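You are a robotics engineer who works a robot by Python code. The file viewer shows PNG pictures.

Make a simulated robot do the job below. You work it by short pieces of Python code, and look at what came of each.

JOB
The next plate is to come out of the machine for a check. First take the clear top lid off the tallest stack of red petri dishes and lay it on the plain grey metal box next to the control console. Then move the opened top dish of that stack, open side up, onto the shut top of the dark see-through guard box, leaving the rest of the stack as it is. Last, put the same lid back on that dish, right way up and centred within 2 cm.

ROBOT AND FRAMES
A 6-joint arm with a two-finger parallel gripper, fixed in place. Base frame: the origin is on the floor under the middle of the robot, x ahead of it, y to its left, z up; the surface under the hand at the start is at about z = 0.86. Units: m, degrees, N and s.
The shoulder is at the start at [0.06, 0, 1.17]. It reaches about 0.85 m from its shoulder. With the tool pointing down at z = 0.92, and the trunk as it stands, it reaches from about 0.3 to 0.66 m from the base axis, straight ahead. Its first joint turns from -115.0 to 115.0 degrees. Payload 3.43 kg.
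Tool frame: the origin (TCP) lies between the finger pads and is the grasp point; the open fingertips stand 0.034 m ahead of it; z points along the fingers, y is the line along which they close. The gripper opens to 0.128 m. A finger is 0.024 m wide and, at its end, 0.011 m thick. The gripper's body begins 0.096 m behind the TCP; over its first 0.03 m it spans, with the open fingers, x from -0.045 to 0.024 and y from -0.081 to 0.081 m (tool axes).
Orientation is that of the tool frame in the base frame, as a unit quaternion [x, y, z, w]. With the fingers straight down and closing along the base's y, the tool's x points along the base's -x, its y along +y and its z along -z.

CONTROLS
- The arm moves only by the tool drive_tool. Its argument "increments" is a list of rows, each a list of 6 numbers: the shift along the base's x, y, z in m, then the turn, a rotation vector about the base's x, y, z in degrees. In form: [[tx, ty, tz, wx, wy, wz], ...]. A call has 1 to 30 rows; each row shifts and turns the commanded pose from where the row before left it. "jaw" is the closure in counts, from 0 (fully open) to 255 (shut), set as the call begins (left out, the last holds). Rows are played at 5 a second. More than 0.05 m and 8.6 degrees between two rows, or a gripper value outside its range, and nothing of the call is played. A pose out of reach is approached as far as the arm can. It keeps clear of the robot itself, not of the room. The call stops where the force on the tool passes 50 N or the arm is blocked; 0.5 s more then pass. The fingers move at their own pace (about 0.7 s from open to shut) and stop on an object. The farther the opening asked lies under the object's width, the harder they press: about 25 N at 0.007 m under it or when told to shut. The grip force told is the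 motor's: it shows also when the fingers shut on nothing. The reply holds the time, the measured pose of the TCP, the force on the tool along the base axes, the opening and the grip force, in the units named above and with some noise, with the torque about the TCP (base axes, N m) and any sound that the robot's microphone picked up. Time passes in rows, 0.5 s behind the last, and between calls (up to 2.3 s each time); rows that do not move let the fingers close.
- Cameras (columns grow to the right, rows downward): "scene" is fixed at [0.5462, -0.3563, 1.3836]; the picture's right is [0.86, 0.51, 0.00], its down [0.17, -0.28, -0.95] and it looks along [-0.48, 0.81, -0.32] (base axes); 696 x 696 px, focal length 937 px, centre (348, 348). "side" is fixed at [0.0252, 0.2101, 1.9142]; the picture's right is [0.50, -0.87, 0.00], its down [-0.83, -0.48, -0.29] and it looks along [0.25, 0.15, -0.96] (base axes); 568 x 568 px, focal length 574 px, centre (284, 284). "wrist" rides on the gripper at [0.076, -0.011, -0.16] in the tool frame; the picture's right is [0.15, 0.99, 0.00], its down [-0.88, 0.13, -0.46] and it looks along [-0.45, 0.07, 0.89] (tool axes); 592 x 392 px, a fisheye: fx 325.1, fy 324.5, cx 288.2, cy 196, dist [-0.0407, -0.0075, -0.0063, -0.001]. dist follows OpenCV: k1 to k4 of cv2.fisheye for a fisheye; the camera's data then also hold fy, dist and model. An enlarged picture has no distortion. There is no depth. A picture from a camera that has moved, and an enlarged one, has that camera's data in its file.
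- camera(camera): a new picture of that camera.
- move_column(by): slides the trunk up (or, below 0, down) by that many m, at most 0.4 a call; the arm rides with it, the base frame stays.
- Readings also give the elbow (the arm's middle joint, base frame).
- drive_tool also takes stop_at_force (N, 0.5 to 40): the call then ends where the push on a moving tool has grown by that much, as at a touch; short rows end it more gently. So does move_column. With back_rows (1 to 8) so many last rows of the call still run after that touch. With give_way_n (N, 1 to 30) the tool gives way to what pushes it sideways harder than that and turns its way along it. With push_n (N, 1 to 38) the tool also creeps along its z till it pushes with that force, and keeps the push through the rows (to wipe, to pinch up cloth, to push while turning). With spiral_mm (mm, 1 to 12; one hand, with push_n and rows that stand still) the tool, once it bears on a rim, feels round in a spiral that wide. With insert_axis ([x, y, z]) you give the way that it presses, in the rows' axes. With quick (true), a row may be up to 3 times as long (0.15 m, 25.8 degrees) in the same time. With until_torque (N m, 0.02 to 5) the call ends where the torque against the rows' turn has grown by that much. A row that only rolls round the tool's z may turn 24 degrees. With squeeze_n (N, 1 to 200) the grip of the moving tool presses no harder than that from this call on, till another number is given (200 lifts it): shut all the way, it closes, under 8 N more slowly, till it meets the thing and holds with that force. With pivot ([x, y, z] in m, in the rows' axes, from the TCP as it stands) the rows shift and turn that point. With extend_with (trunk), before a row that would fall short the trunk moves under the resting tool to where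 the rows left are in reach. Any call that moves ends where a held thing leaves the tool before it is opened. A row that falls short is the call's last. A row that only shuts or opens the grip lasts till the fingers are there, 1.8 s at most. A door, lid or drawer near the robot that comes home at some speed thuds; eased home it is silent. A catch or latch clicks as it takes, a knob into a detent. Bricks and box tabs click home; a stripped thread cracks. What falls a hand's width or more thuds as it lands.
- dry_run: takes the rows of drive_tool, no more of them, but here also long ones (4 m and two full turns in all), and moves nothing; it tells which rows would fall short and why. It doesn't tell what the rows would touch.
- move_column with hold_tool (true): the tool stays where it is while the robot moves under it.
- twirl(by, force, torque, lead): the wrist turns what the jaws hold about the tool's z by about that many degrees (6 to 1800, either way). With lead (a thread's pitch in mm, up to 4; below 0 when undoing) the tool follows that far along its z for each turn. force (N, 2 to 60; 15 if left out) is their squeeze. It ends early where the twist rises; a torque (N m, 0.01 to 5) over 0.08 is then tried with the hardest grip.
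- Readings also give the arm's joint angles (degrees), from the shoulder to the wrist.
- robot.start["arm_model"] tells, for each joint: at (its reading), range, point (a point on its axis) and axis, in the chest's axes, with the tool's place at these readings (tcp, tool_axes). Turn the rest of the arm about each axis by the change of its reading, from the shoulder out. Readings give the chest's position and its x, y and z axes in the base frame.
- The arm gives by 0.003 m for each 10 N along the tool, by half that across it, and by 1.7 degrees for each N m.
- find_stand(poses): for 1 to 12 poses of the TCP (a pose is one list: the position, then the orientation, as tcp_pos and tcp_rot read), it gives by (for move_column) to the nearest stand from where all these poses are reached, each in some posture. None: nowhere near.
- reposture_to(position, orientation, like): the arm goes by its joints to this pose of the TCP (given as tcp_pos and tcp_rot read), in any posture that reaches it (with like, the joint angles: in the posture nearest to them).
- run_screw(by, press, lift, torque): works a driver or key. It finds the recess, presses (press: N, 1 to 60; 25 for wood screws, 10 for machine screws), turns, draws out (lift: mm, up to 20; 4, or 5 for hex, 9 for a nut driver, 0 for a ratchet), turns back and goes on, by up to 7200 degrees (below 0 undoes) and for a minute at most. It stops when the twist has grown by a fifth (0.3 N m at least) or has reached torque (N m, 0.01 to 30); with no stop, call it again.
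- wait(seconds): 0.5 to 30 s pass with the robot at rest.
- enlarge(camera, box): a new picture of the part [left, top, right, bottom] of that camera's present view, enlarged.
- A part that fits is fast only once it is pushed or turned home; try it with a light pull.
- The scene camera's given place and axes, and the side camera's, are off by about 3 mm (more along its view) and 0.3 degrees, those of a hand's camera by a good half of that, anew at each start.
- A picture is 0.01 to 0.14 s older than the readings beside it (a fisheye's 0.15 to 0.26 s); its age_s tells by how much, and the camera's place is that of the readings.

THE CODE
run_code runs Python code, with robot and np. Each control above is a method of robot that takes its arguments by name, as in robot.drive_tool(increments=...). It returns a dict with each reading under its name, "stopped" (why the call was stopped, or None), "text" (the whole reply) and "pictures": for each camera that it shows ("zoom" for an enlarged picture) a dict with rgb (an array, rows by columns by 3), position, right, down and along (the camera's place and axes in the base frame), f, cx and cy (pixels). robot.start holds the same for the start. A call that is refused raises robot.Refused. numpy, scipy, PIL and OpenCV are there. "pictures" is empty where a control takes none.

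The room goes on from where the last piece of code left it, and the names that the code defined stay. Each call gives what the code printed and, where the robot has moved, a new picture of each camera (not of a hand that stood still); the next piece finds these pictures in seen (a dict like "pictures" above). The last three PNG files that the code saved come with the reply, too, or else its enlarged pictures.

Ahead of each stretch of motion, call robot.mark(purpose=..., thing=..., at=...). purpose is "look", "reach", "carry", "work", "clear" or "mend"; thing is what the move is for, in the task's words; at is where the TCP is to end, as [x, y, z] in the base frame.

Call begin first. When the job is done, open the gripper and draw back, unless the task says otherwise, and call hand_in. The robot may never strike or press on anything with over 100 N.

Request:
begin()

```text
The code runs in /workdir/runs/start0.
time: 0.0
tcp_pos: [0.4189, 0.1438, 1.3076]
tcp_rot: [0.0, 1.0, 0.0, 0.0]
ft_force: [0.2, -0.4, 0.0]
torque: [0.03, 0.02, -0.02]
gripper_width: 0.128
finger_force: 0.1
joint angles: [-21.8, 12.9, 0.0, 63.3, 0.0, 103.8, 21.8]
elbow: [0.1506, 0.0368, 1.4525]
trunk travel left (down, up): [-0.85, 0.14]
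chest position: [-0.0002, -0.0005, 1.1697]
chest axes: [[1.0, 0.0, 0.0], [0.0, 1.0, 0.0], [0.0, 0.0, 1.0]]
at 0 s; pictures: scene, wrist, side
```

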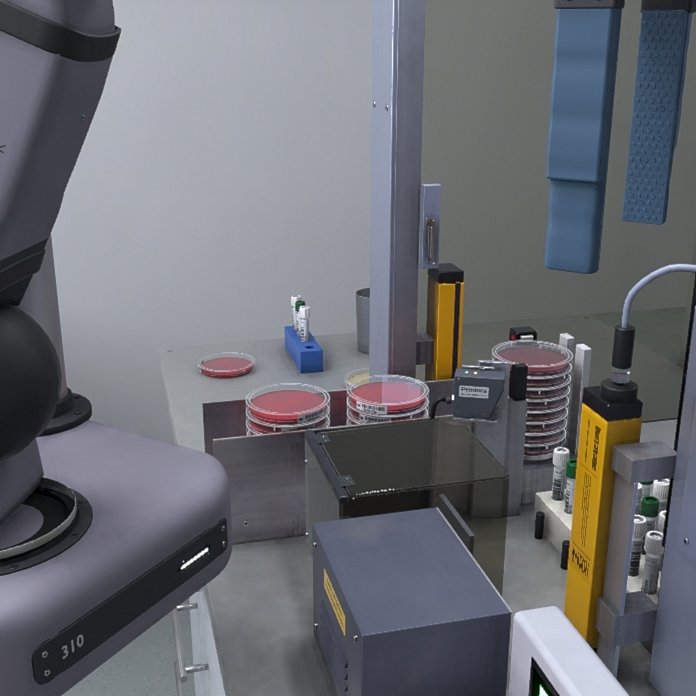

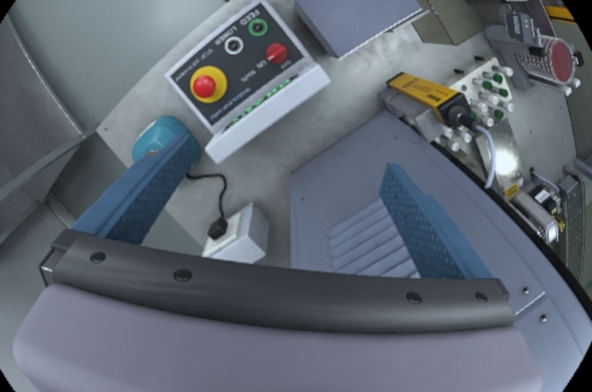

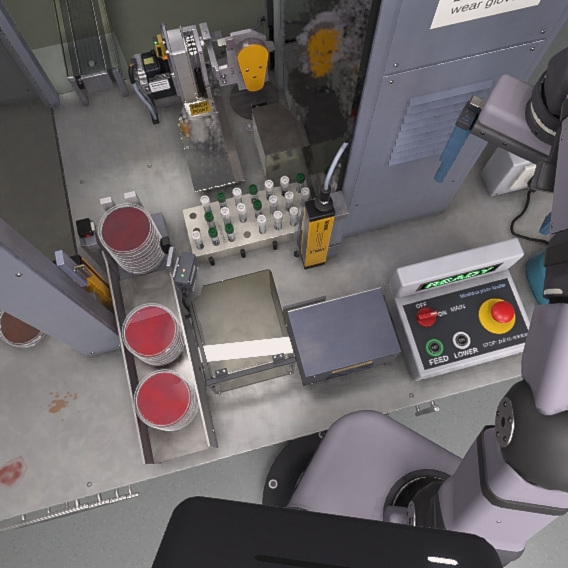

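```python
import numpy as np, cv2
from PIL import Image
print(robot.start.keys())
print(robot.start['arm_model'])
for k,v in robot.start['pictures'].items():
    print(k,{a:b for a,b in v.items() if a!='rgb'})
Z={}
def zoom(cam,box,name):
    r=robot.enlarge(camera=cam,box=box)
    p=r['pictures']['zoom']
    Z[name]=p
    Image.fromarray(p['rgb']).save(name+'.png')
    print(name,p['rgb'].shape,{a:b for a,b in p.items() if a!='rgb'})
    return p
zoom('scene',[470,310,620,460],'s1')
zoom('side',[70,180,190,300],'d1')
zoom('side',[60,150,420,510],'d2')
```

```text
dict_keys(['stopped', 'text', 'time', 'tcp_pos', 'tcp_rot', 'ft_force', 'torque', 'gripper_width', 'finger_force', 'joint angles', 'elbow', 'trunk travel left (down, up)', 'chest position', 'chest axes', 'pictures', 'arm_model'])
{'at': [-21.83, 12.92, 0.0, 63.31, 0.0, 103.77, 21.84], 'range': [[-112.0, 112.0], [-18.0, 155.0], [0.0, 0.0], [2.0, 147.0], [-164.0, 164.0], [-115.0, 115.0], [-172.0, 172.0]], 'point': [[0.06, 0.0, -0.1], [0.06, 0.0, 0.0], [0.0785, 0.0074, 0.0868], [0.1533, 0.0374, 0.2817], [0.233, 0.0693, 0.3387], [0.4187, 0.1437, 0.3878], [0.4187, 0.1437, 0.3178]], 'axis': [[0.0, 0.0, -1.0], [-0.3719, 0.9283, 0.0], [0.0, 0.0, 0.0], [-0.3719, 0.9283, 0.0], [0.9016, 0.3612, 0.238], [-0.3718, 0.9283, 0.0], [0.0001, 0.0, -1.0]], 'slides': [False, False, False, False, False, False, False], 'tcp': [0.4187, 0.1437, 0.1368], 'tool_axes': [[-1.0, 0.0001, -0.0001], [0.0001, 1.0, 0.0], [0.0001, 0.0, -1.0]]}
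scene {'position': array([ 0.5462, -0.3563,  1.3836]), 'right': array([0.859, 0.512, 0.   ]), 'down': array([ 0.1664, -0.2791, -0.9457]), 'along': array([-0.4842,  0.8124, -0.3249]), 'f': 937.1, 'cx': 348.0, 'cy': 348.0, 'age_s': 0.093}
wrist {'position': array([0.343 , 0.1341, 1.4667]), 'right': array([-1.460e-01,  9.892e-01, -3.000e-04]), 'down': array([0.8795, 0.1299, 0.4578]), 'along': array([ 0.453 ,  0.0665, -0.8891]), 'f': 325.1, 'cx': 288.2, 'cy': 196.0, 'fy': 324.5, 'dist': array([-0.0407, -0.0075, -0.0063, -0.001 ]), 'model': 'fisheye', 'age_s': 0.194}
side {'position': array([0.0252, 0.2101, 1.9142]), 'right': array([ 0.5015, -0.8652,  0.    ]), 'down': array([-0.8277, -0.4798, -0.2909]), 'along': array([ 0.2517,  0.1459, -0.9567]), 'f': 574.5, 'cx': 284.0, 'cy': 284.0, 'age_s': 0.074}
s1 (696, 696, 3) {'position': array([ 0.5462, -0.3563,  1.3836]), 'right': array([0.859, 0.512, 0.   ]), 'down': array([ 0.1664, -0.2791, -0.9457]), 'along': array([-0.4842,  0.8124, -0.3249]), 'f': 4348.0, 'cx': -566.1, 'cy': 176.3, 'age_s': 0.093}
d1 (568, 568, 3) {'position': array([0.0252, 0.2101, 1.9142]), 'right': array([ 0.5015, -0.8652,  0.    ]), 'down': array([-0.8277, -0.4798, -0.2909]), 'along': array([ 0.2517,  0.1459, -0.9567]), 'f': 2719.2, 'cx': 1012.9, 'cy': 492.3, 'age_s': 0.074}
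d2 (568, 568, 3) {'position': array([0.0252, 0.2101, 1.9142]), 'right': array([ 0.5015, -0.8652,  0.    ]), 'down': array([-0.8277, -0.4798, -0.2909]), 'along': array([ 0.2517,  0.1459, -0.9567]), 'f': 906.4, 'cx': 353.4, 'cy': 211.4, 'age_s': 0.074}
at 0 s; pictures: s1.png, d1.png, d2.png
```

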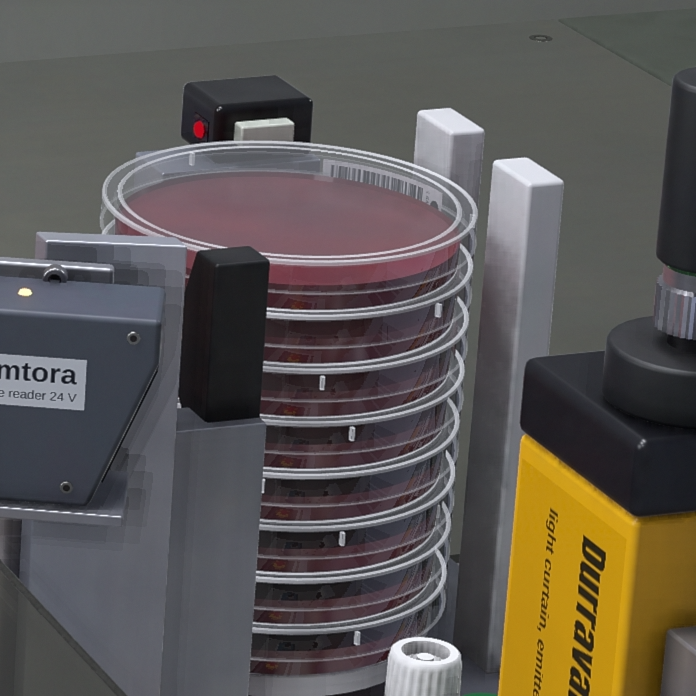

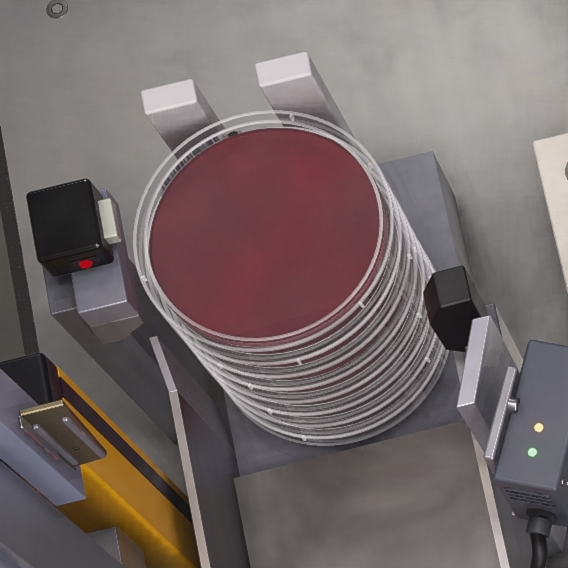

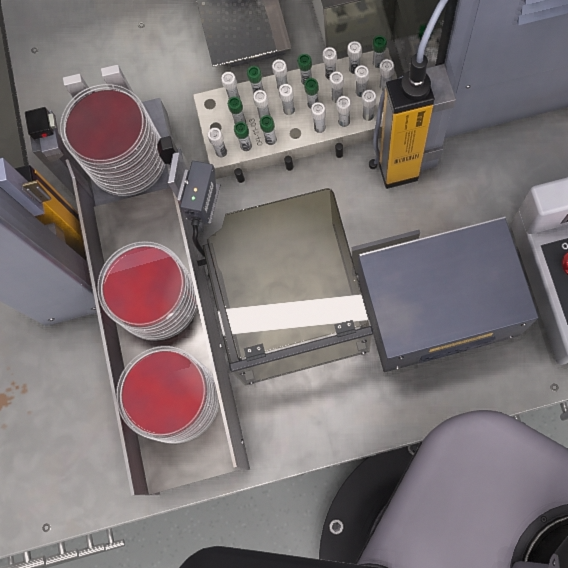

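```python
zoom('scene',[290,390,540,640],'s2')
zoom('scene',[230,320,470,560],'s3')
zoom('side',[180,250,410,410],'d3')
```

```text
s2 (696, 696, 3) {'position': array([ 0.5462, -0.3563,  1.3836]), 'right': array([0.859, 0.512, 0.   ]), 'down': array([ 0.1664, -0.2791, -0.9457]), 'along': array([-0.4842,  0.8124, -0.3249]), 'f': 2608.8, 'cx': 161.5, 'cy': -116.9, 'age_s': 0.093}
s3 (696, 696, 3) {'position': array([ 0.5462, -0.3563,  1.3836]), 'right': array([0.859, 0.512, 0.   ]), 'down': array([ 0.1664, -0.2791, -0.9457]), 'along': array([-0.4842,  0.8124, -0.3249]), 'f': 2717.5, 'cx': 342.2, 'cy': 81.2, 'age_s': 0.093}
d3 (568, 568, 3) {'position': array([0.0252, 0.2101, 1.9142]), 'right': array([ 0.5015, -0.8652,  0.    ]), 'down': array([-0.8277, -0.4798, -0.2909]), 'along': array([ 0.2517,  0.1459, -0.9567]), 'f': 1418.7, 'cx': 256.8, 'cy': 170.4, 'age_s': 0.074}
at 0 s; pictures: s2.png, s3.png, d3.png
```

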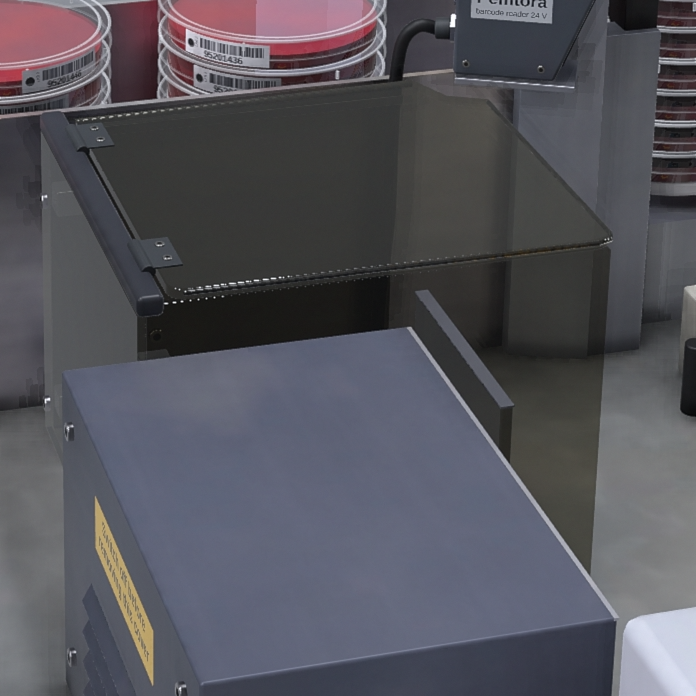

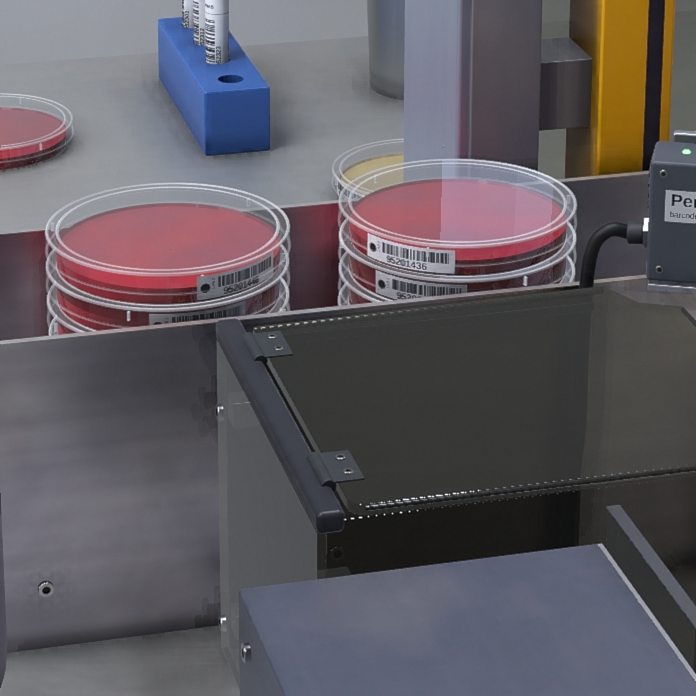

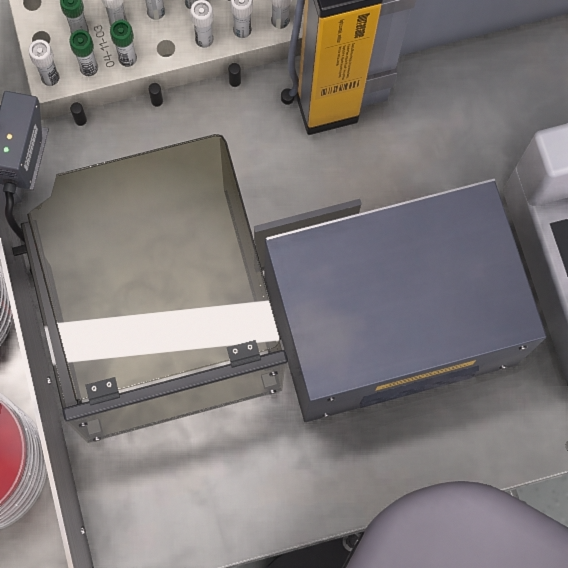

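```python
P0=robot.start['pictures']
Z['scene']=P0['scene'];Z['side']=P0['side']
def ray(p,u,v):
    if p.get('model')=='fisheye':
        K=np.array([[p['f'],0,p['cx']],[0,p['fy'],p['cy']],[0,0,1]])
        x,y=cv2.fisheye.undistortPoints(np.array([[[u,v]]],float),K,np.array(p['dist']))[0,0]
    else:
        x=(u-p['cx'])/p['f'];y=(v-p['cy'])/p['f']
    d=p['along']+x*p['right']+y*p['down']
    return np.array(p['position']),d/np.linalg.norm(d)
def tri(*obs):
    A=np.zeros((3,3));b=np.zeros(3);R=[]
    for n,u,v in obs:
        o,d=ray(Z[n],u,v);M=np.eye(3)-np.outer(d,d);A+=M;b+=M@o;R.append((o,M))
    X=np.linalg.solve(A,b)
    return X.round(4),[round(float(np.linalg.norm(M@(X-o))),4) for o,M in R]
def atz(n,u,v,z):
    o,d=ray(Z[n],u,v);return (o+d*(z-o[2])/d[2]).round(4)
def proj(p,X):
    X=np.atleast_2d(X)-p['position']
    c=np.stack([X@p['right'],X@p['down'],X@p['along']],1)
    if p.get('model')=='fisheye':
        r=np.hypot(c[:,0],c[:,1]);th=np.arctan2(r,c[:,2]);k=p['dist']
        td=th*(1+k[0]*th**2+k[1]*th**4+k[2]*th**6+k[3]*th**8)
        return np.stack([p['f']*td*c[:,0]/r+p['cx'],p['fy']*td*c[:,1]/r+p['cy']],1)
    return np.stack([p['f']*c[:,0]/c[:,2]+p['cx'],p['f']*c[:,1]/c[:,2]+p['cy']],1)
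print('grey box')
print(tri(('s2',64,371),('d3',309,400)))
print(tri(('s2',410,328),('d3',267,238)))
print(tri(('s2',616,619),('d3',495,181)))
print(tri(('s2',200,685),('d3',545,338)))
print('guard')
print(tri(('s2',612,240),('d3',222,134)))
print(tri(('s2',160,247),('d3',235,351)), tri(('s2',166,258),('d3',250,348)))
print(tri(('s2',95,128),('d3',95,390)), tri(('s2',100,139),('d3',110,386)))
print(tri(('s2',488,99),('d3',57,174)))
print('plate behind box',tri(('s2',421,291),('d3',255,229)),tri(('s2',507,407),('d3',360,203)))
print('stack',tri(('s1',290,203),('d1',259,231)))
print('posts',tri(('s1',449,120),('d1',168,97)),tri(('s1',527,171),('d1',283,69)))
print('black sensor',tri(('s1',247,92),('d1',66,220)), tri(('s1',199,129),('d1',86,264)))
print('black right',tri(('s1',233,256),('d1',449,290)))
print('stack2',tri(('s3',458,203),('d2',142,283)),'stack3',tri(('s3',168,230),('d2',162,391)))
print('led',tri(('s1',25,292),('d1',539,427)))
```

```text
grey box
(array([0.1526, 0.2443, 0.9768]), [0.0003, 0.0003])
(array([0.2337, 0.323 , 0.9776]), [0.0002, 0.0002])
(array([0.3482, 0.2077, 0.9775]), [0.0009, 0.0009])
(array([0.2678, 0.1286, 0.9766]), [0.0007, 0.0007])
guard
(array([0.2777, 0.384 , 0.9939]), [0.0002, 0.0002])
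(array([0.1536, 0.301 , 0.9951]), [0.0002, 0.0002]) (array([0.1602, 0.2935, 0.9961]), [0.0004, 0.0004])
(array([0.0867, 0.3666, 0.9964]), [0.0008, 0.0008]) (array([0.0935, 0.3594, 0.9966]), [0.0006, 0.0006])
(array([0.1968, 0.4658, 0.9953]), [0.0002, 0.0002])
plate behind box (array([0.233 , 0.332 , 0.9865]), [0.0002, 0.0002]) (array([0.2853, 0.2798, 0.9858]), [0.0008, 0.0008])
stack (array([0.2088, 0.6222, 1.0284]), [0.0003, 0.0003])
posts (array([0.2318, 0.6734, 1.0396]), [0.0002, 0.0002]) (array([0.261 , 0.6445, 1.0395]), [0.0002, 0.0002])
black sensor (array([0.1763, 0.6785, 1.0365]), [0.0003, 0.0003]) (array([0.1679, 0.6673, 1.0281]), [0.0002, 0.0002])
black right (array([0.2214, 0.5479, 1.04  ]), [0.0005, 0.0005])
stack2 (array([0.0892, 0.4982, 1.002 ]), [0.0007, 0.0007]) stack3 (array([0.0084, 0.4199, 1.0013]), [0.0005, 0.0005])
led (array([0.1939, 0.4925, 1.0439]), [0.0, 0.0])
at 0 s; pictures: none, as the robot has not moved
```

```python
zoom('scene',[330,150,630,450],'s4')
zoom('side',[0,130,220,350],'d4')
zoom('side',[0,0,400,400],'d5')
```

```text
s4 (696, 696, 3) {'position': array([ 0.5462, -0.3563,  1.3836]), 'right': array([0.859, 0.512, 0.   ]), 'down': array([ 0.1664, -0.2791, -0.9457]), 'along': array([-0.4842,  0.8124, -0.3249]), 'f': 2174.0, 'cx': 41.8, 'cy': 459.4, 'age_s': 0.093}
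d4 (568, 568, 3) {'position': array([0.0252, 0.2101, 1.9142]), 'right': array([ 0.5015, -0.8652,  0.    ]), 'down': array([-0.8277, -0.4798, -0.2909]), 'along': array([ 0.2517,  0.1459, -0.9567]), 'f': 1483.2, 'cx': 733.2, 'cy': 397.6, 'age_s': 0.074}
d5 (568, 568, 3) {'position': array([0.0252, 0.2101, 1.9142]), 'right': array([ 0.5015, -0.8652,  0.    ]), 'down': array([-0.8277, -0.4798, -0.2909]), 'along': array([ 0.2517,  0.1459, -0.9567]), 'f': 815.8, 'cx': 403.3, 'cy': 403.3, 'age_s': 0.074}
at 0 s; pictures: s4.png, d4.png, d5.png
```

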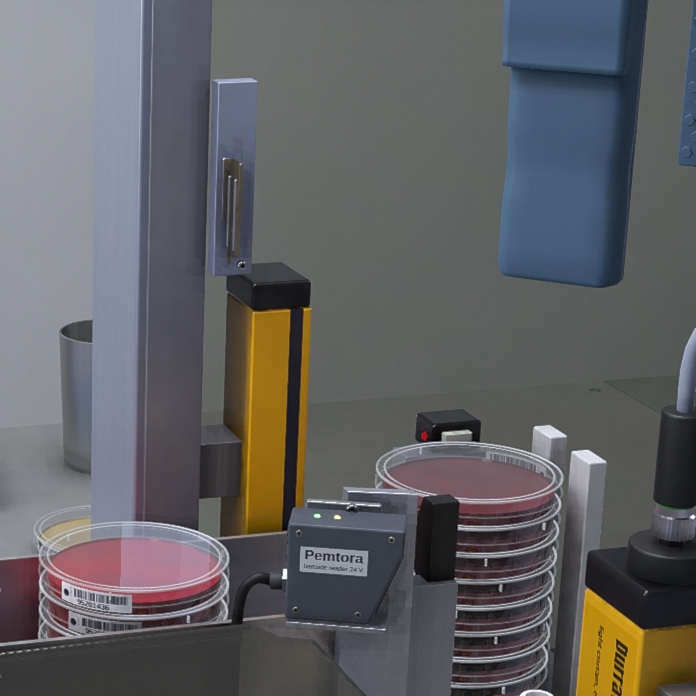

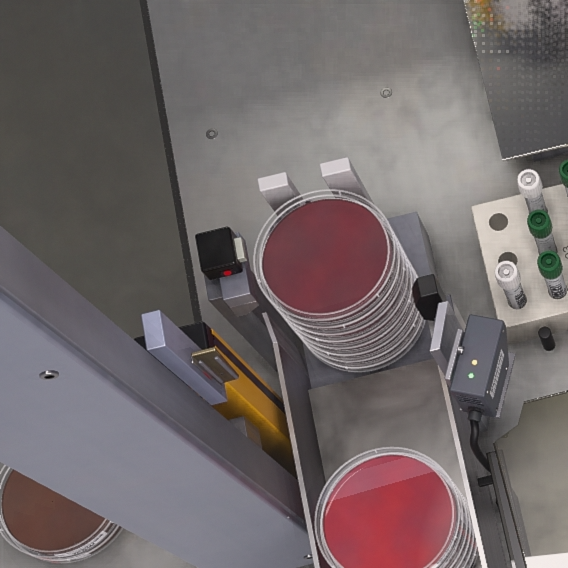

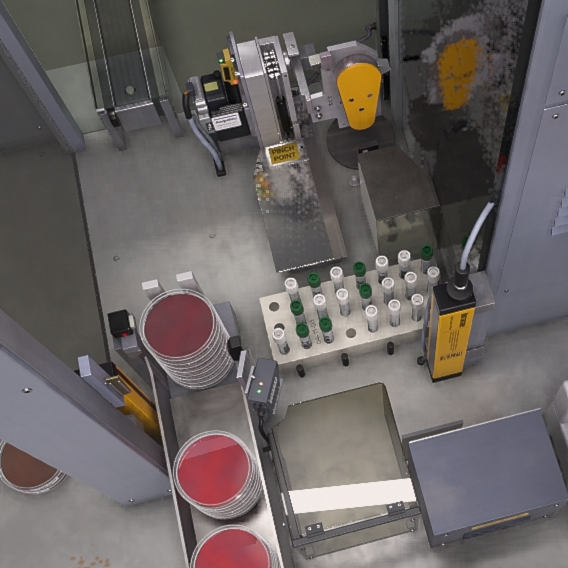

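```python
zoom('scene',[480,325,586,431],'s5')
zoom('side',[88,192,178,282],'d6')
for n in ['s5','d6']:
    im=Image.fromarray(Z[n]['rgb']); im.resize((im.width*2,im.height*2),Image.BICUBIC).save(n+'.png')
```

```text
s5 (696, 696, 3) {'position': array([ 0.5462, -0.3563,  1.3836]), 'right': array([0.859, 0.512, 0.   ]), 'down': array([ 0.1664, -0.2791, -0.9457]), 'along': array([-0.4842,  0.8124, -0.3249]), 'f': 6152.9, 'cx': -866.7, 'cy': 151.0, 'age_s': 0.093}
d6 (568, 568, 3) {'position': array([0.0252, 0.2101, 1.9142]), 'right': array([ 0.5015, -0.8652,  0.    ]), 'down': array([-0.8277, -0.4798, -0.2909]), 'along': array([ 0.2517,  0.1459, -0.9567]), 'f': 3625.6, 'cx': 1237.0, 'cy': 580.6, 'age_s': 0.074}
at 0 s; pictures: s5.png, d6.png
```

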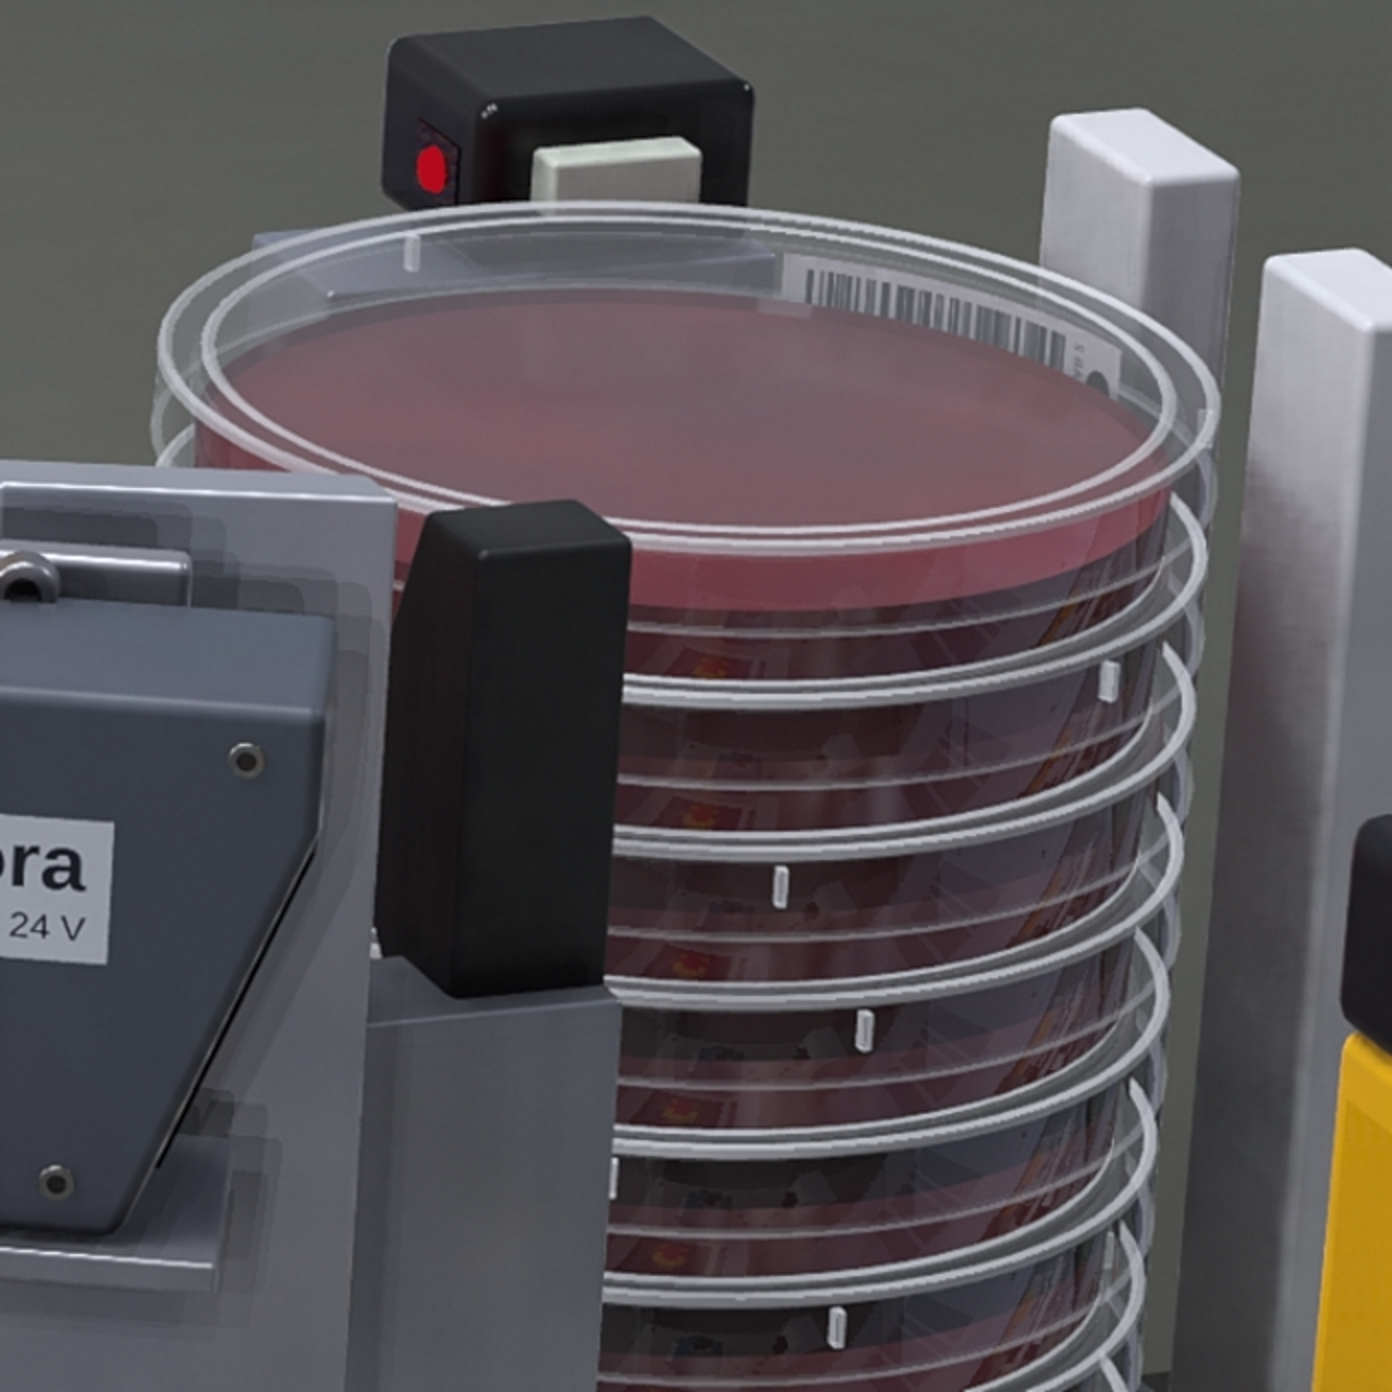

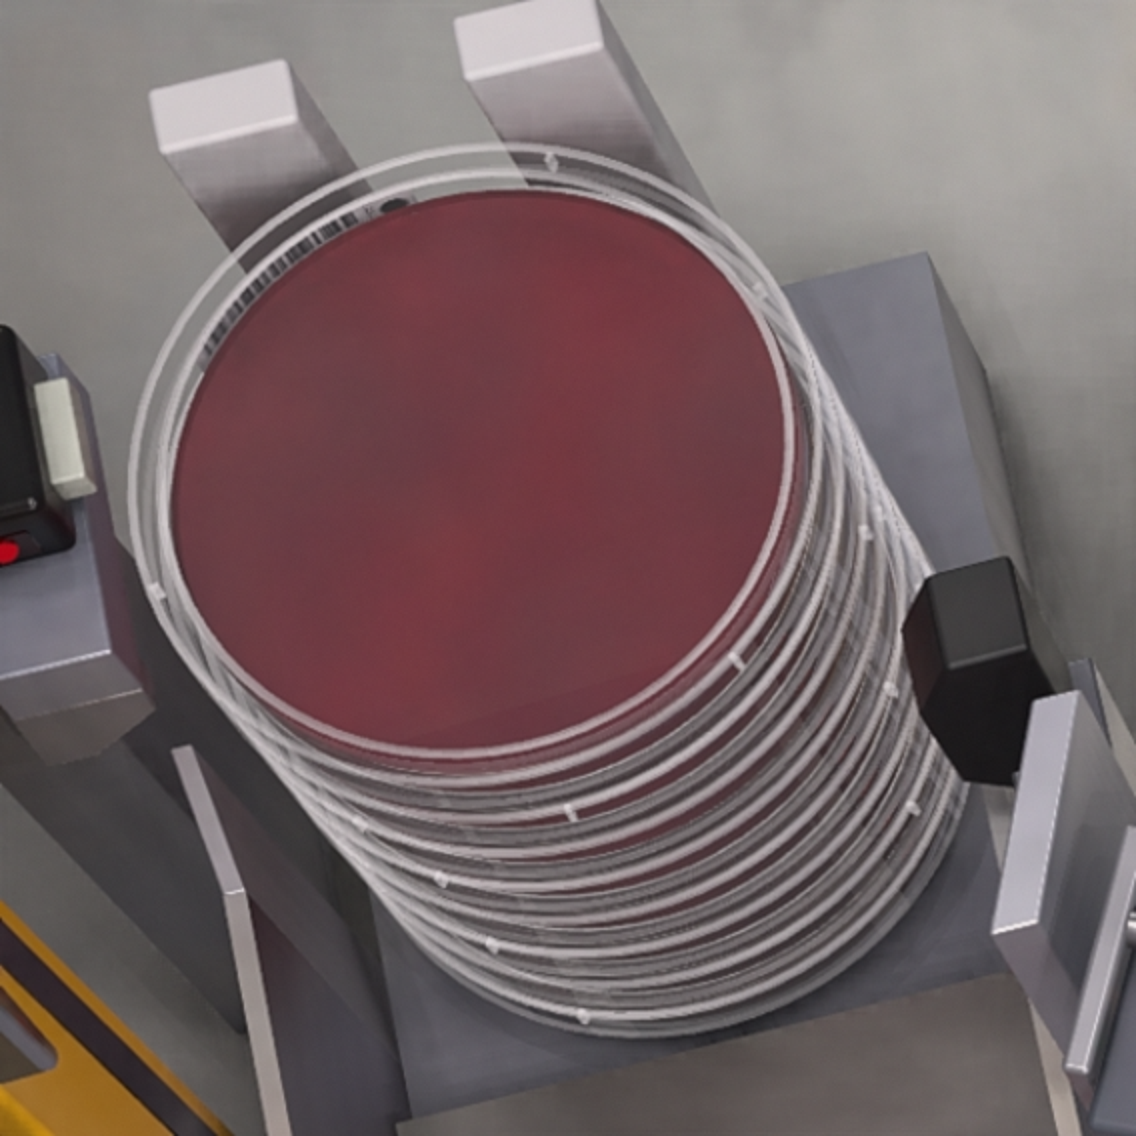

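```python
from scipy.optimize import least_squares
def fitcirc(obs,x0,fix=None):
    def res(x):
        r=[]
        for n,pts in obs:
            for u,v in pts:
                o,d=ray(Z[n],u,v);X=o+d*(x[2]-o[2])/d[2]
                e=X[:2]-x[:2];rr=np.linalg.norm(e);nrm=np.r_[e/rr,0]
                Q=np.r_[x[:2]+x[3]*e/rr,x[2]]
                t=np.r_[-nrm[1],nrm[0],0]
                m=np.cross(t,d);m/=np.linalg.norm(m)
                r.append((X-Q)@m)
        if fix:
            for i,val in fix.items(): r.append((x[i]-val)*100)
        return r
    s=least_squares(res,x0);return s.x.round(4),np.abs(s.fun).max().round(5)
h=lambda L:[(a/2,b/2) for a,b in L]
outer_s=h([(163,355),(200,290),(300,245),(450,213),(600,204),(800,217),(1000,262),(1150,325),(1214,405),(1150,480),(1000,528),(800,548),(650,543),(300,465),(200,412)])
outer_d=h([(133,490),(160,370),(240,250),(350,182),(480,148),(600,163),(700,213),(780,305),(815,430),(790,570),(735,655),(620,745),(480,780),(350,765),(240,705),(160,595)])
print(fitcirc([('s5',outer_s),('d6',outer_d)],[.209,.622,1.028,.046]))
inner_s=h([(208,355),(250,292),(400,238),(600,216),(800,229),(1000,277),(1130,345),(1169,405),(1120,465),(1000,507),(800,531),(650,526),(300,440)])
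inner_d=h([(162,490),(190,375),(260,272),(480,174),(600,190),(700,250),(770,345),(790,440),(760,570),(680,680),(560,742),(460,752),(330,728),(230,660)])
print(fitcirc([('s5',inner_s),('d6',inner_d)],[.209,.622,1.028,.042]))
```

```text
(array([0.2094, 0.62  , 1.03  , 0.0447]), np.float64(0.00061))
(array([0.2094, 0.6198, 1.0302, 0.041 ]), np.float64(0.00087))
at 0 s; pictures: none, as the robot has not moved
```

```python
C=np.array([0.2094,0.6200,1.0300])
def circ(c,r,n=180):
    t=np.linspace(0,2*np.pi,n);return np.stack([c[0]+r*np.cos(t),c[1]+r*np.sin(t),np.full(n,c[2])],1)
def overlay(n,curves,out,s=2):
    p=Z[n];im=cv2.resize(p['rgb'],None,fx=s,fy=s,interpolation=cv2.INTER_CUBIC).copy()
    for X,col in curves:
        for q in proj(p,X)*s: cv2.circle(im,(int(round(q[0])),int(round(q[1]))),1,col,-1)
    Image.fromarray(im).save(out)
# heights along the near side of the stack
def hz(n,u,v,r,c=C):
    o,d=ray(Z[n],u,v);e=o[:2]-c[:2];a=d[:2]@d[:2];b=2*e@d[:2];cc=e@e-r*r
    D=np.sqrt(b*b-4*a*cc);return [(o+d*t).round(4) for t in ((-b-D)/2/a,(-b+D)/2/a)]
for name,v,r in [('lid top',548,.0447),('agar top?',545,.042),('agar bottom',610,.042),('thin line',634,.0447),('inner2',686,.041),('lid2',703,.0447),('thin2',787,.0447),('lid3',853,.0447),('thin3',939,.0447),('lid4',1002,.0447),('lid5',1150,.0447),('lid6',1298,.0447)]:
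    print(name,hz('s5',750/2,v/2,r)[0])
print('far agar top',hz('s5',600/2,288/2,.042)[1], 'far label top',hz('s5',800/2,255/2,.043)[1])
U=np.array([np.cos(np.radians(44.6)),np.sin(np.radians(44.6)),0]);V=np.array([-U[1],U[0],0])
def m(X):
    X=np.array(X[0] if isinstance(X,tuple) else X);d=X-C
    a,b=d@U,d@V
    return 'u %.4f v %.4f z %.4f  r %.4f ang(base) %.1f'%(a,b,X[2],np.hypot(a,b),np.degrees(np.arctan2(d[1],d[0])))
for name,pts,z in [('post1',[(152,94),(285,60),(298,120),(165,153)],1.0396),('post2',[(455,20),(590,-12),(604,47),(468,80)],1.0396),('black',[(927,578),(1008,557),(1030,647),(950,668)],1.040),('plate',[(1035,700),(1080,692),(1033,926),(995,934)],1.05)]:
    for u,v in pts: print(name,m(atz('d6',u/2,v/2,z)))
print('plate corner',m(tri(('s5',393/2,497/2),('d6',1080/2,692/2))))
print('black corner',m(tri(('s5',630/2,540/2),('d6',1008/2,557/2))),m(tri(('s5',485/2,552/2),('d6',1030/2,647/2))))
print('white tab',m(tri(('s5',700/2,150/2),('d6',68/2,378/2))),m(tri(('s5',548/2,165/2),('d6',88/2,478/2))))
print('sensor',m(tri(('s5',490/2,108/2),('d6',30/2,503/2))))
print('sensor base',m(tri(('s5',330/2,292/2),('d6',108/2,652/2))))
print('door catch top',m(tri(('s4',256,81),('d4',160,311))),m(tri(('s4',218,83),('d4',166,345))))
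print('catch screw',m(tri(('s4',240,163),('d4',217,348))))
print('curtain R top',m(tri(('scene',622,330),('d5',463,272))))
overlay('s5',[(circ(C,.0447),(0,255,0)),(circ(C-[0,0,.0075],.0452),(255,255,0)),(circ(C-[0,0,.0135],.0447),(0,255,255))],'o1.png')
```

```text
lid top [0.2298 0.5802 1.0298]
agar top? [0.2289 0.5828 1.0291]
agar bottom [0.2292 0.583  1.0233]
thin line [0.2302 0.5804 1.0222]
inner2 [0.2293 0.5841 1.0161]
lid2 [0.2306 0.5806 1.016 ]
thin2 [0.231  0.5809 1.0084]
lid3 [0.2313 0.5811 1.0025]
thin3 [0.2318 0.5813 0.9947]
lid4 [0.2321 0.5815 0.9889]
lid5 [0.2329 0.582  0.9754]
lid6 [0.2336 0.5824 0.9617]
far agar top [0.1883 0.6563 1.0232] far label top [0.2046 0.6627 1.0273]
post1 u 0.0578 v 0.0307 z 1.0396  r 0.0655 ang(base) 72.6
post1 u 0.0582 v 0.0129 z 1.0396  r 0.0597 ang(base) 57.1
post1 u 0.0493 v 0.0126 z 1.0396  r 0.0509 ang(base) 59.0
post1 u 0.0489 v 0.0304 z 1.0396  r 0.0576 ang(base) 76.4
post2 u 0.0584 v -0.0098 z 1.0396  r 0.0592 ang(base) 35.0
post2 u 0.0585 v -0.0279 z 1.0396  r 0.0649 ang(base) 19.1
post2 u 0.0496 v -0.0282 z 1.0396  r 0.0570 ang(base) 14.9
post2 u 0.0494 v -0.0101 z 1.0396  r 0.0504 ang(base) 33.1
black u -0.0353 v -0.0553 z 1.0400  r 0.0656 ang(base) -78.0
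black u -0.0350 v -0.0660 z 1.0400  r 0.0747 ang(base) -73.4
black u -0.0480 v -0.0664 z 1.0400  r 0.0819 ang(base) -81.3
black u -0.0483 v -0.0558 z 1.0400  r 0.0738 ang(base) -86.3
plate u -0.0594 v -0.0667 z 1.0500  r 0.0893 ang(base) -87.1
plate u -0.0599 v -0.0724 z 1.0500  r 0.0940 ang(base) -85.0
plate u -0.0892 v -0.0605 z 1.0500  r 0.1078 ang(base) -101.2
plate u -0.0891 v -0.0557 z 1.0500  r 0.1050 ang(base) -103.4
plate corner u -0.0592 v -0.0723 z 1.0487  r 0.0935 ang(base) -84.7
black corner u -0.0355 v -0.0662 z 1.0408  r 0.0751 ang(base) -73.6 u -0.0484 v -0.0665 z 1.0410  r 0.0822 ang(base) -81.5
white tab u 0.0238 v 0.0495 z 1.0325  r 0.0550 ang(base) 108.9 u 0.0090 v 0.0493 z 1.0323  r 0.0501 ang(base) 124.3
sensor u 0.0060 v 0.0563 z 1.0357  r 0.0566 ang(base) 128.5
sensor base u -0.0100 v 0.0535 z 1.0202  r 0.0545 ang(base) 145.2
door catch top u -0.0990 v 0.0504 z 1.2180  r 0.1111 ang(base) -162.4 u -0.1178 v 0.0502 z 1.2179  r 0.1280 ang(base) -158.5
catch screw u -0.1107 v 0.0356 z 1.1821  r 0.1163 ang(base) -153.2
curtain R top u -0.0770 v -0.3137 z 1.1616  r 0.3230 ang(base) -59.2
at 0 s; pictures: o1.png
```

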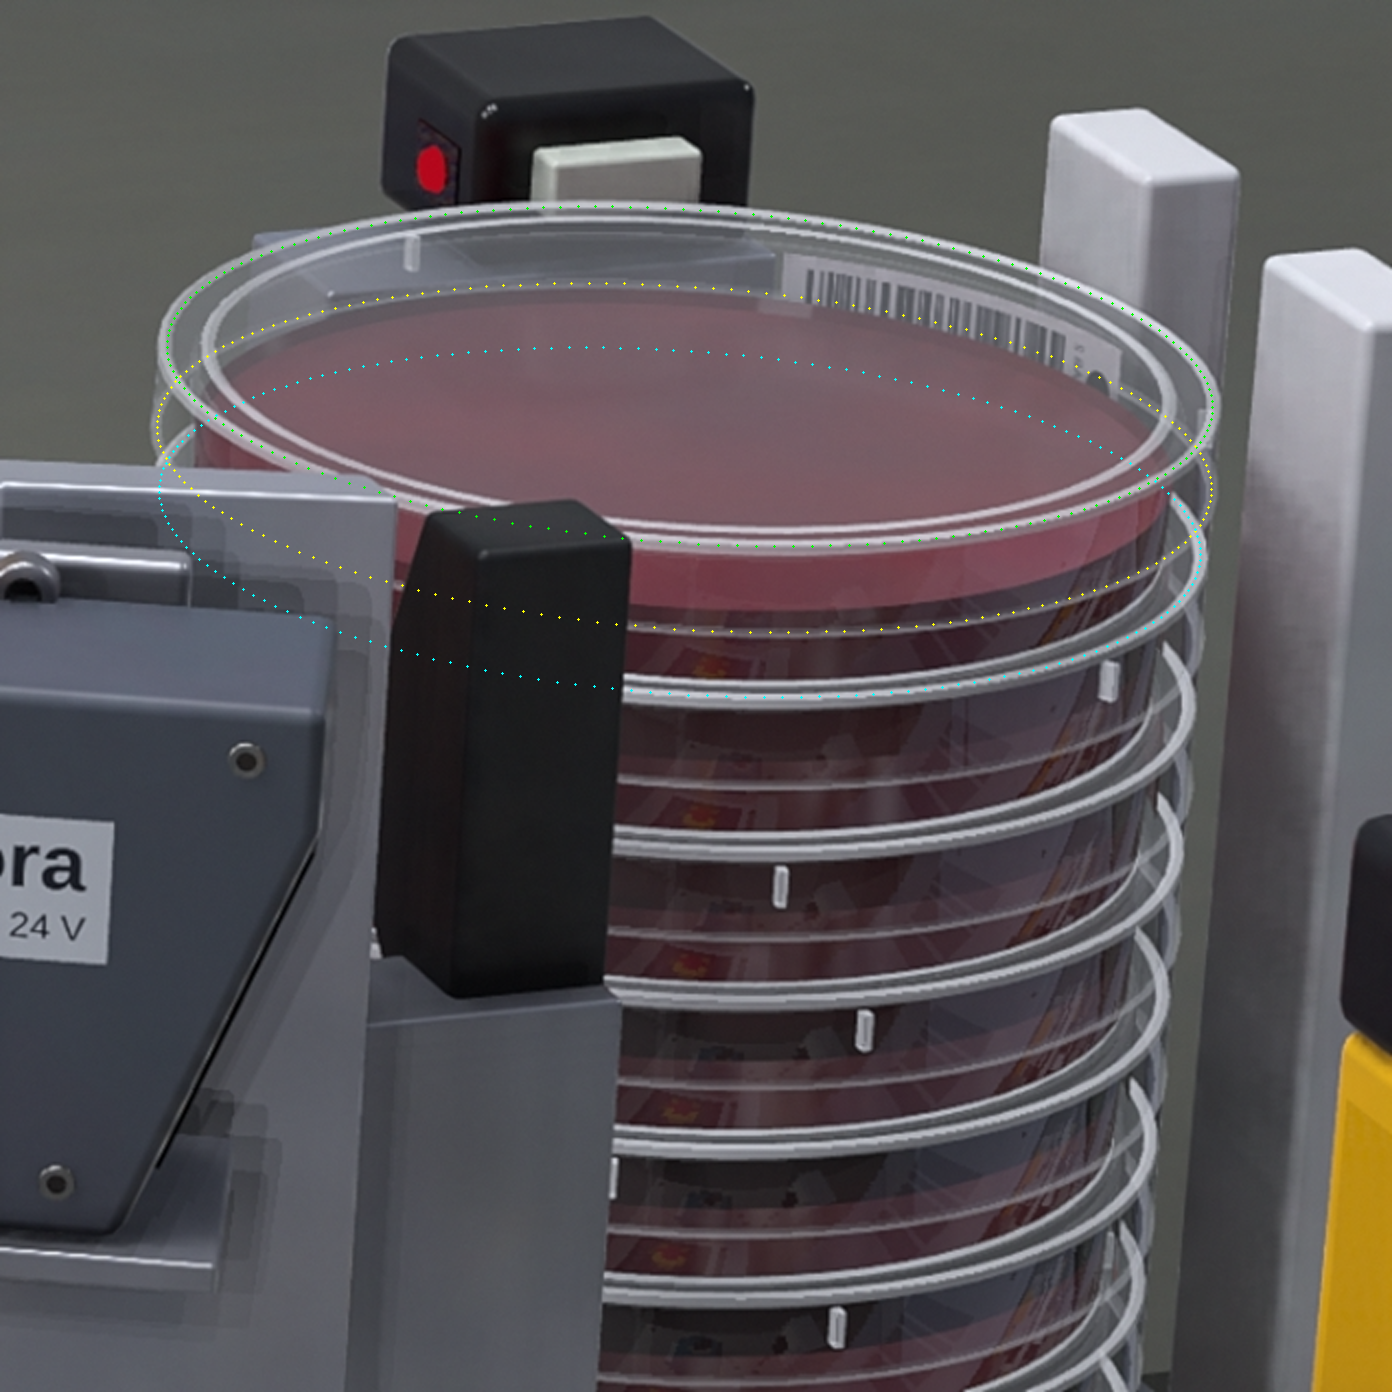

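```python
zoom('side',[408,40,568,200],'d7')
zoom('scene',[456,0,696,290],'s7')
zoom('side',[368,150,568,568],'d8')
for uv in [(143,0),(190,322),(150,0),(200,322)]: print('wall foot',m(atz('d4',*uv,0.86)))
print('table screw',m(tri(('s1',540,38),('d1',57,8))))
print('post foot',[m(atz('d5',u,v,0.86)) for u,v in [(117,507),(167,493)]])
print('curtain L top', m(tri(('s4',310,281),('d4',207,322))))
from scipy.spatial.transform import Rotation as Rot
def Rtool(yaw,lean,flip=False):
    # yaw: base heading (deg) toward which the fingers lean; camera toward the robot unless flip
    R0=Rot.from_quat([0,1,0,0])
    R=Rot.from_euler('z',yaw,degrees=True)*Rot.from_euler('y',-lean,degrees=True)*R0
    if flip: R=R*Rot.from_euler('z',180,degrees=True)
    return R
def tcp_for(tip,R): return np.array(tip)-R.apply([0,0,0.034])
for lean in [0,5,8,10,12,15,20,25,30]:
    R=Rtool(76.5,lean)
    r=robot.find_stand(poses=[list(tcp_for([C[0],C[1],1.022],R))+list(R.as_quat()),list(tcp_for([C[0],C[1],1.07],R))+list(R.as_quat())])
    print(lean,r['text'])
```

```text
d7 (568, 568, 3) {'position': array([0.0252, 0.2101, 1.9142]), 'right': array([ 0.5015, -0.8652,  0.    ]), 'down': array([-0.8277, -0.4798, -0.2909]), 'along': array([ 0.2517,  0.1459, -0.9567]), 'f': 2039.4, 'cx': -440.2, 'cy': 866.2, 'age_s': 0.074}
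s7 (696, 696, 3) {'position': array([ 0.5462, -0.3563,  1.3836]), 'right': array([0.859, 0.512, 0.   ]), 'down': array([ 0.1664, -0.2791, -0.9457]), 'along': array([-0.4842,  0.8124, -0.3249]), 'f': 2249.0, 'cx': -139.2, 'cy': 835.2, 'age_s': 0.093}
d8 (568, 568, 3) {'position': array([0.0252, 0.2101, 1.9142]), 'right': array([ 0.5015, -0.8652,  0.    ]), 'down': array([-0.8277, -0.4798, -0.2909]), 'along': array([ 0.2517,  0.1459, -0.9567]), 'f': 780.6, 'cx': 182.1, 'cy': 182.1, 'age_s': 0.074}
wall foot u 0.3364 v 0.1353 z 0.8600  r 0.3625 ang(base) 66.5
wall foot u 0.0518 v 0.1391 z 0.8600  r 0.1484 ang(base) 114.2
wall foot u 0.3350 v 0.1298 z 0.8600  r 0.3592 ang(base) 65.8
wall foot u 0.0499 v 0.1318 z 0.8600  r 0.1409 ang(base) 113.9
table screw u 0.0926 v 0.0523 z 1.0492  r 0.1064 ang(base) 74.1
post foot ['u -0.1518 v 0.1530 z 0.8600  r 0.2155 ang(base) 179.4', 'u -0.1499 v 0.0868 z 0.8600  r 0.1732 ang(base) -165.5']
curtain L top u -0.0655 v 0.0563 z 1.1166  r 0.0864 ang(base) -176.1
0 by: None
5 by: None
8 by: None
10 by: None
12 by: None
15 by: 0.1
20 by: 0.1
25 by: 0.1
30 by: 0.1
at 0 s; pictures: scene, wrist, side, d7.png, s7.png, d8.png
```

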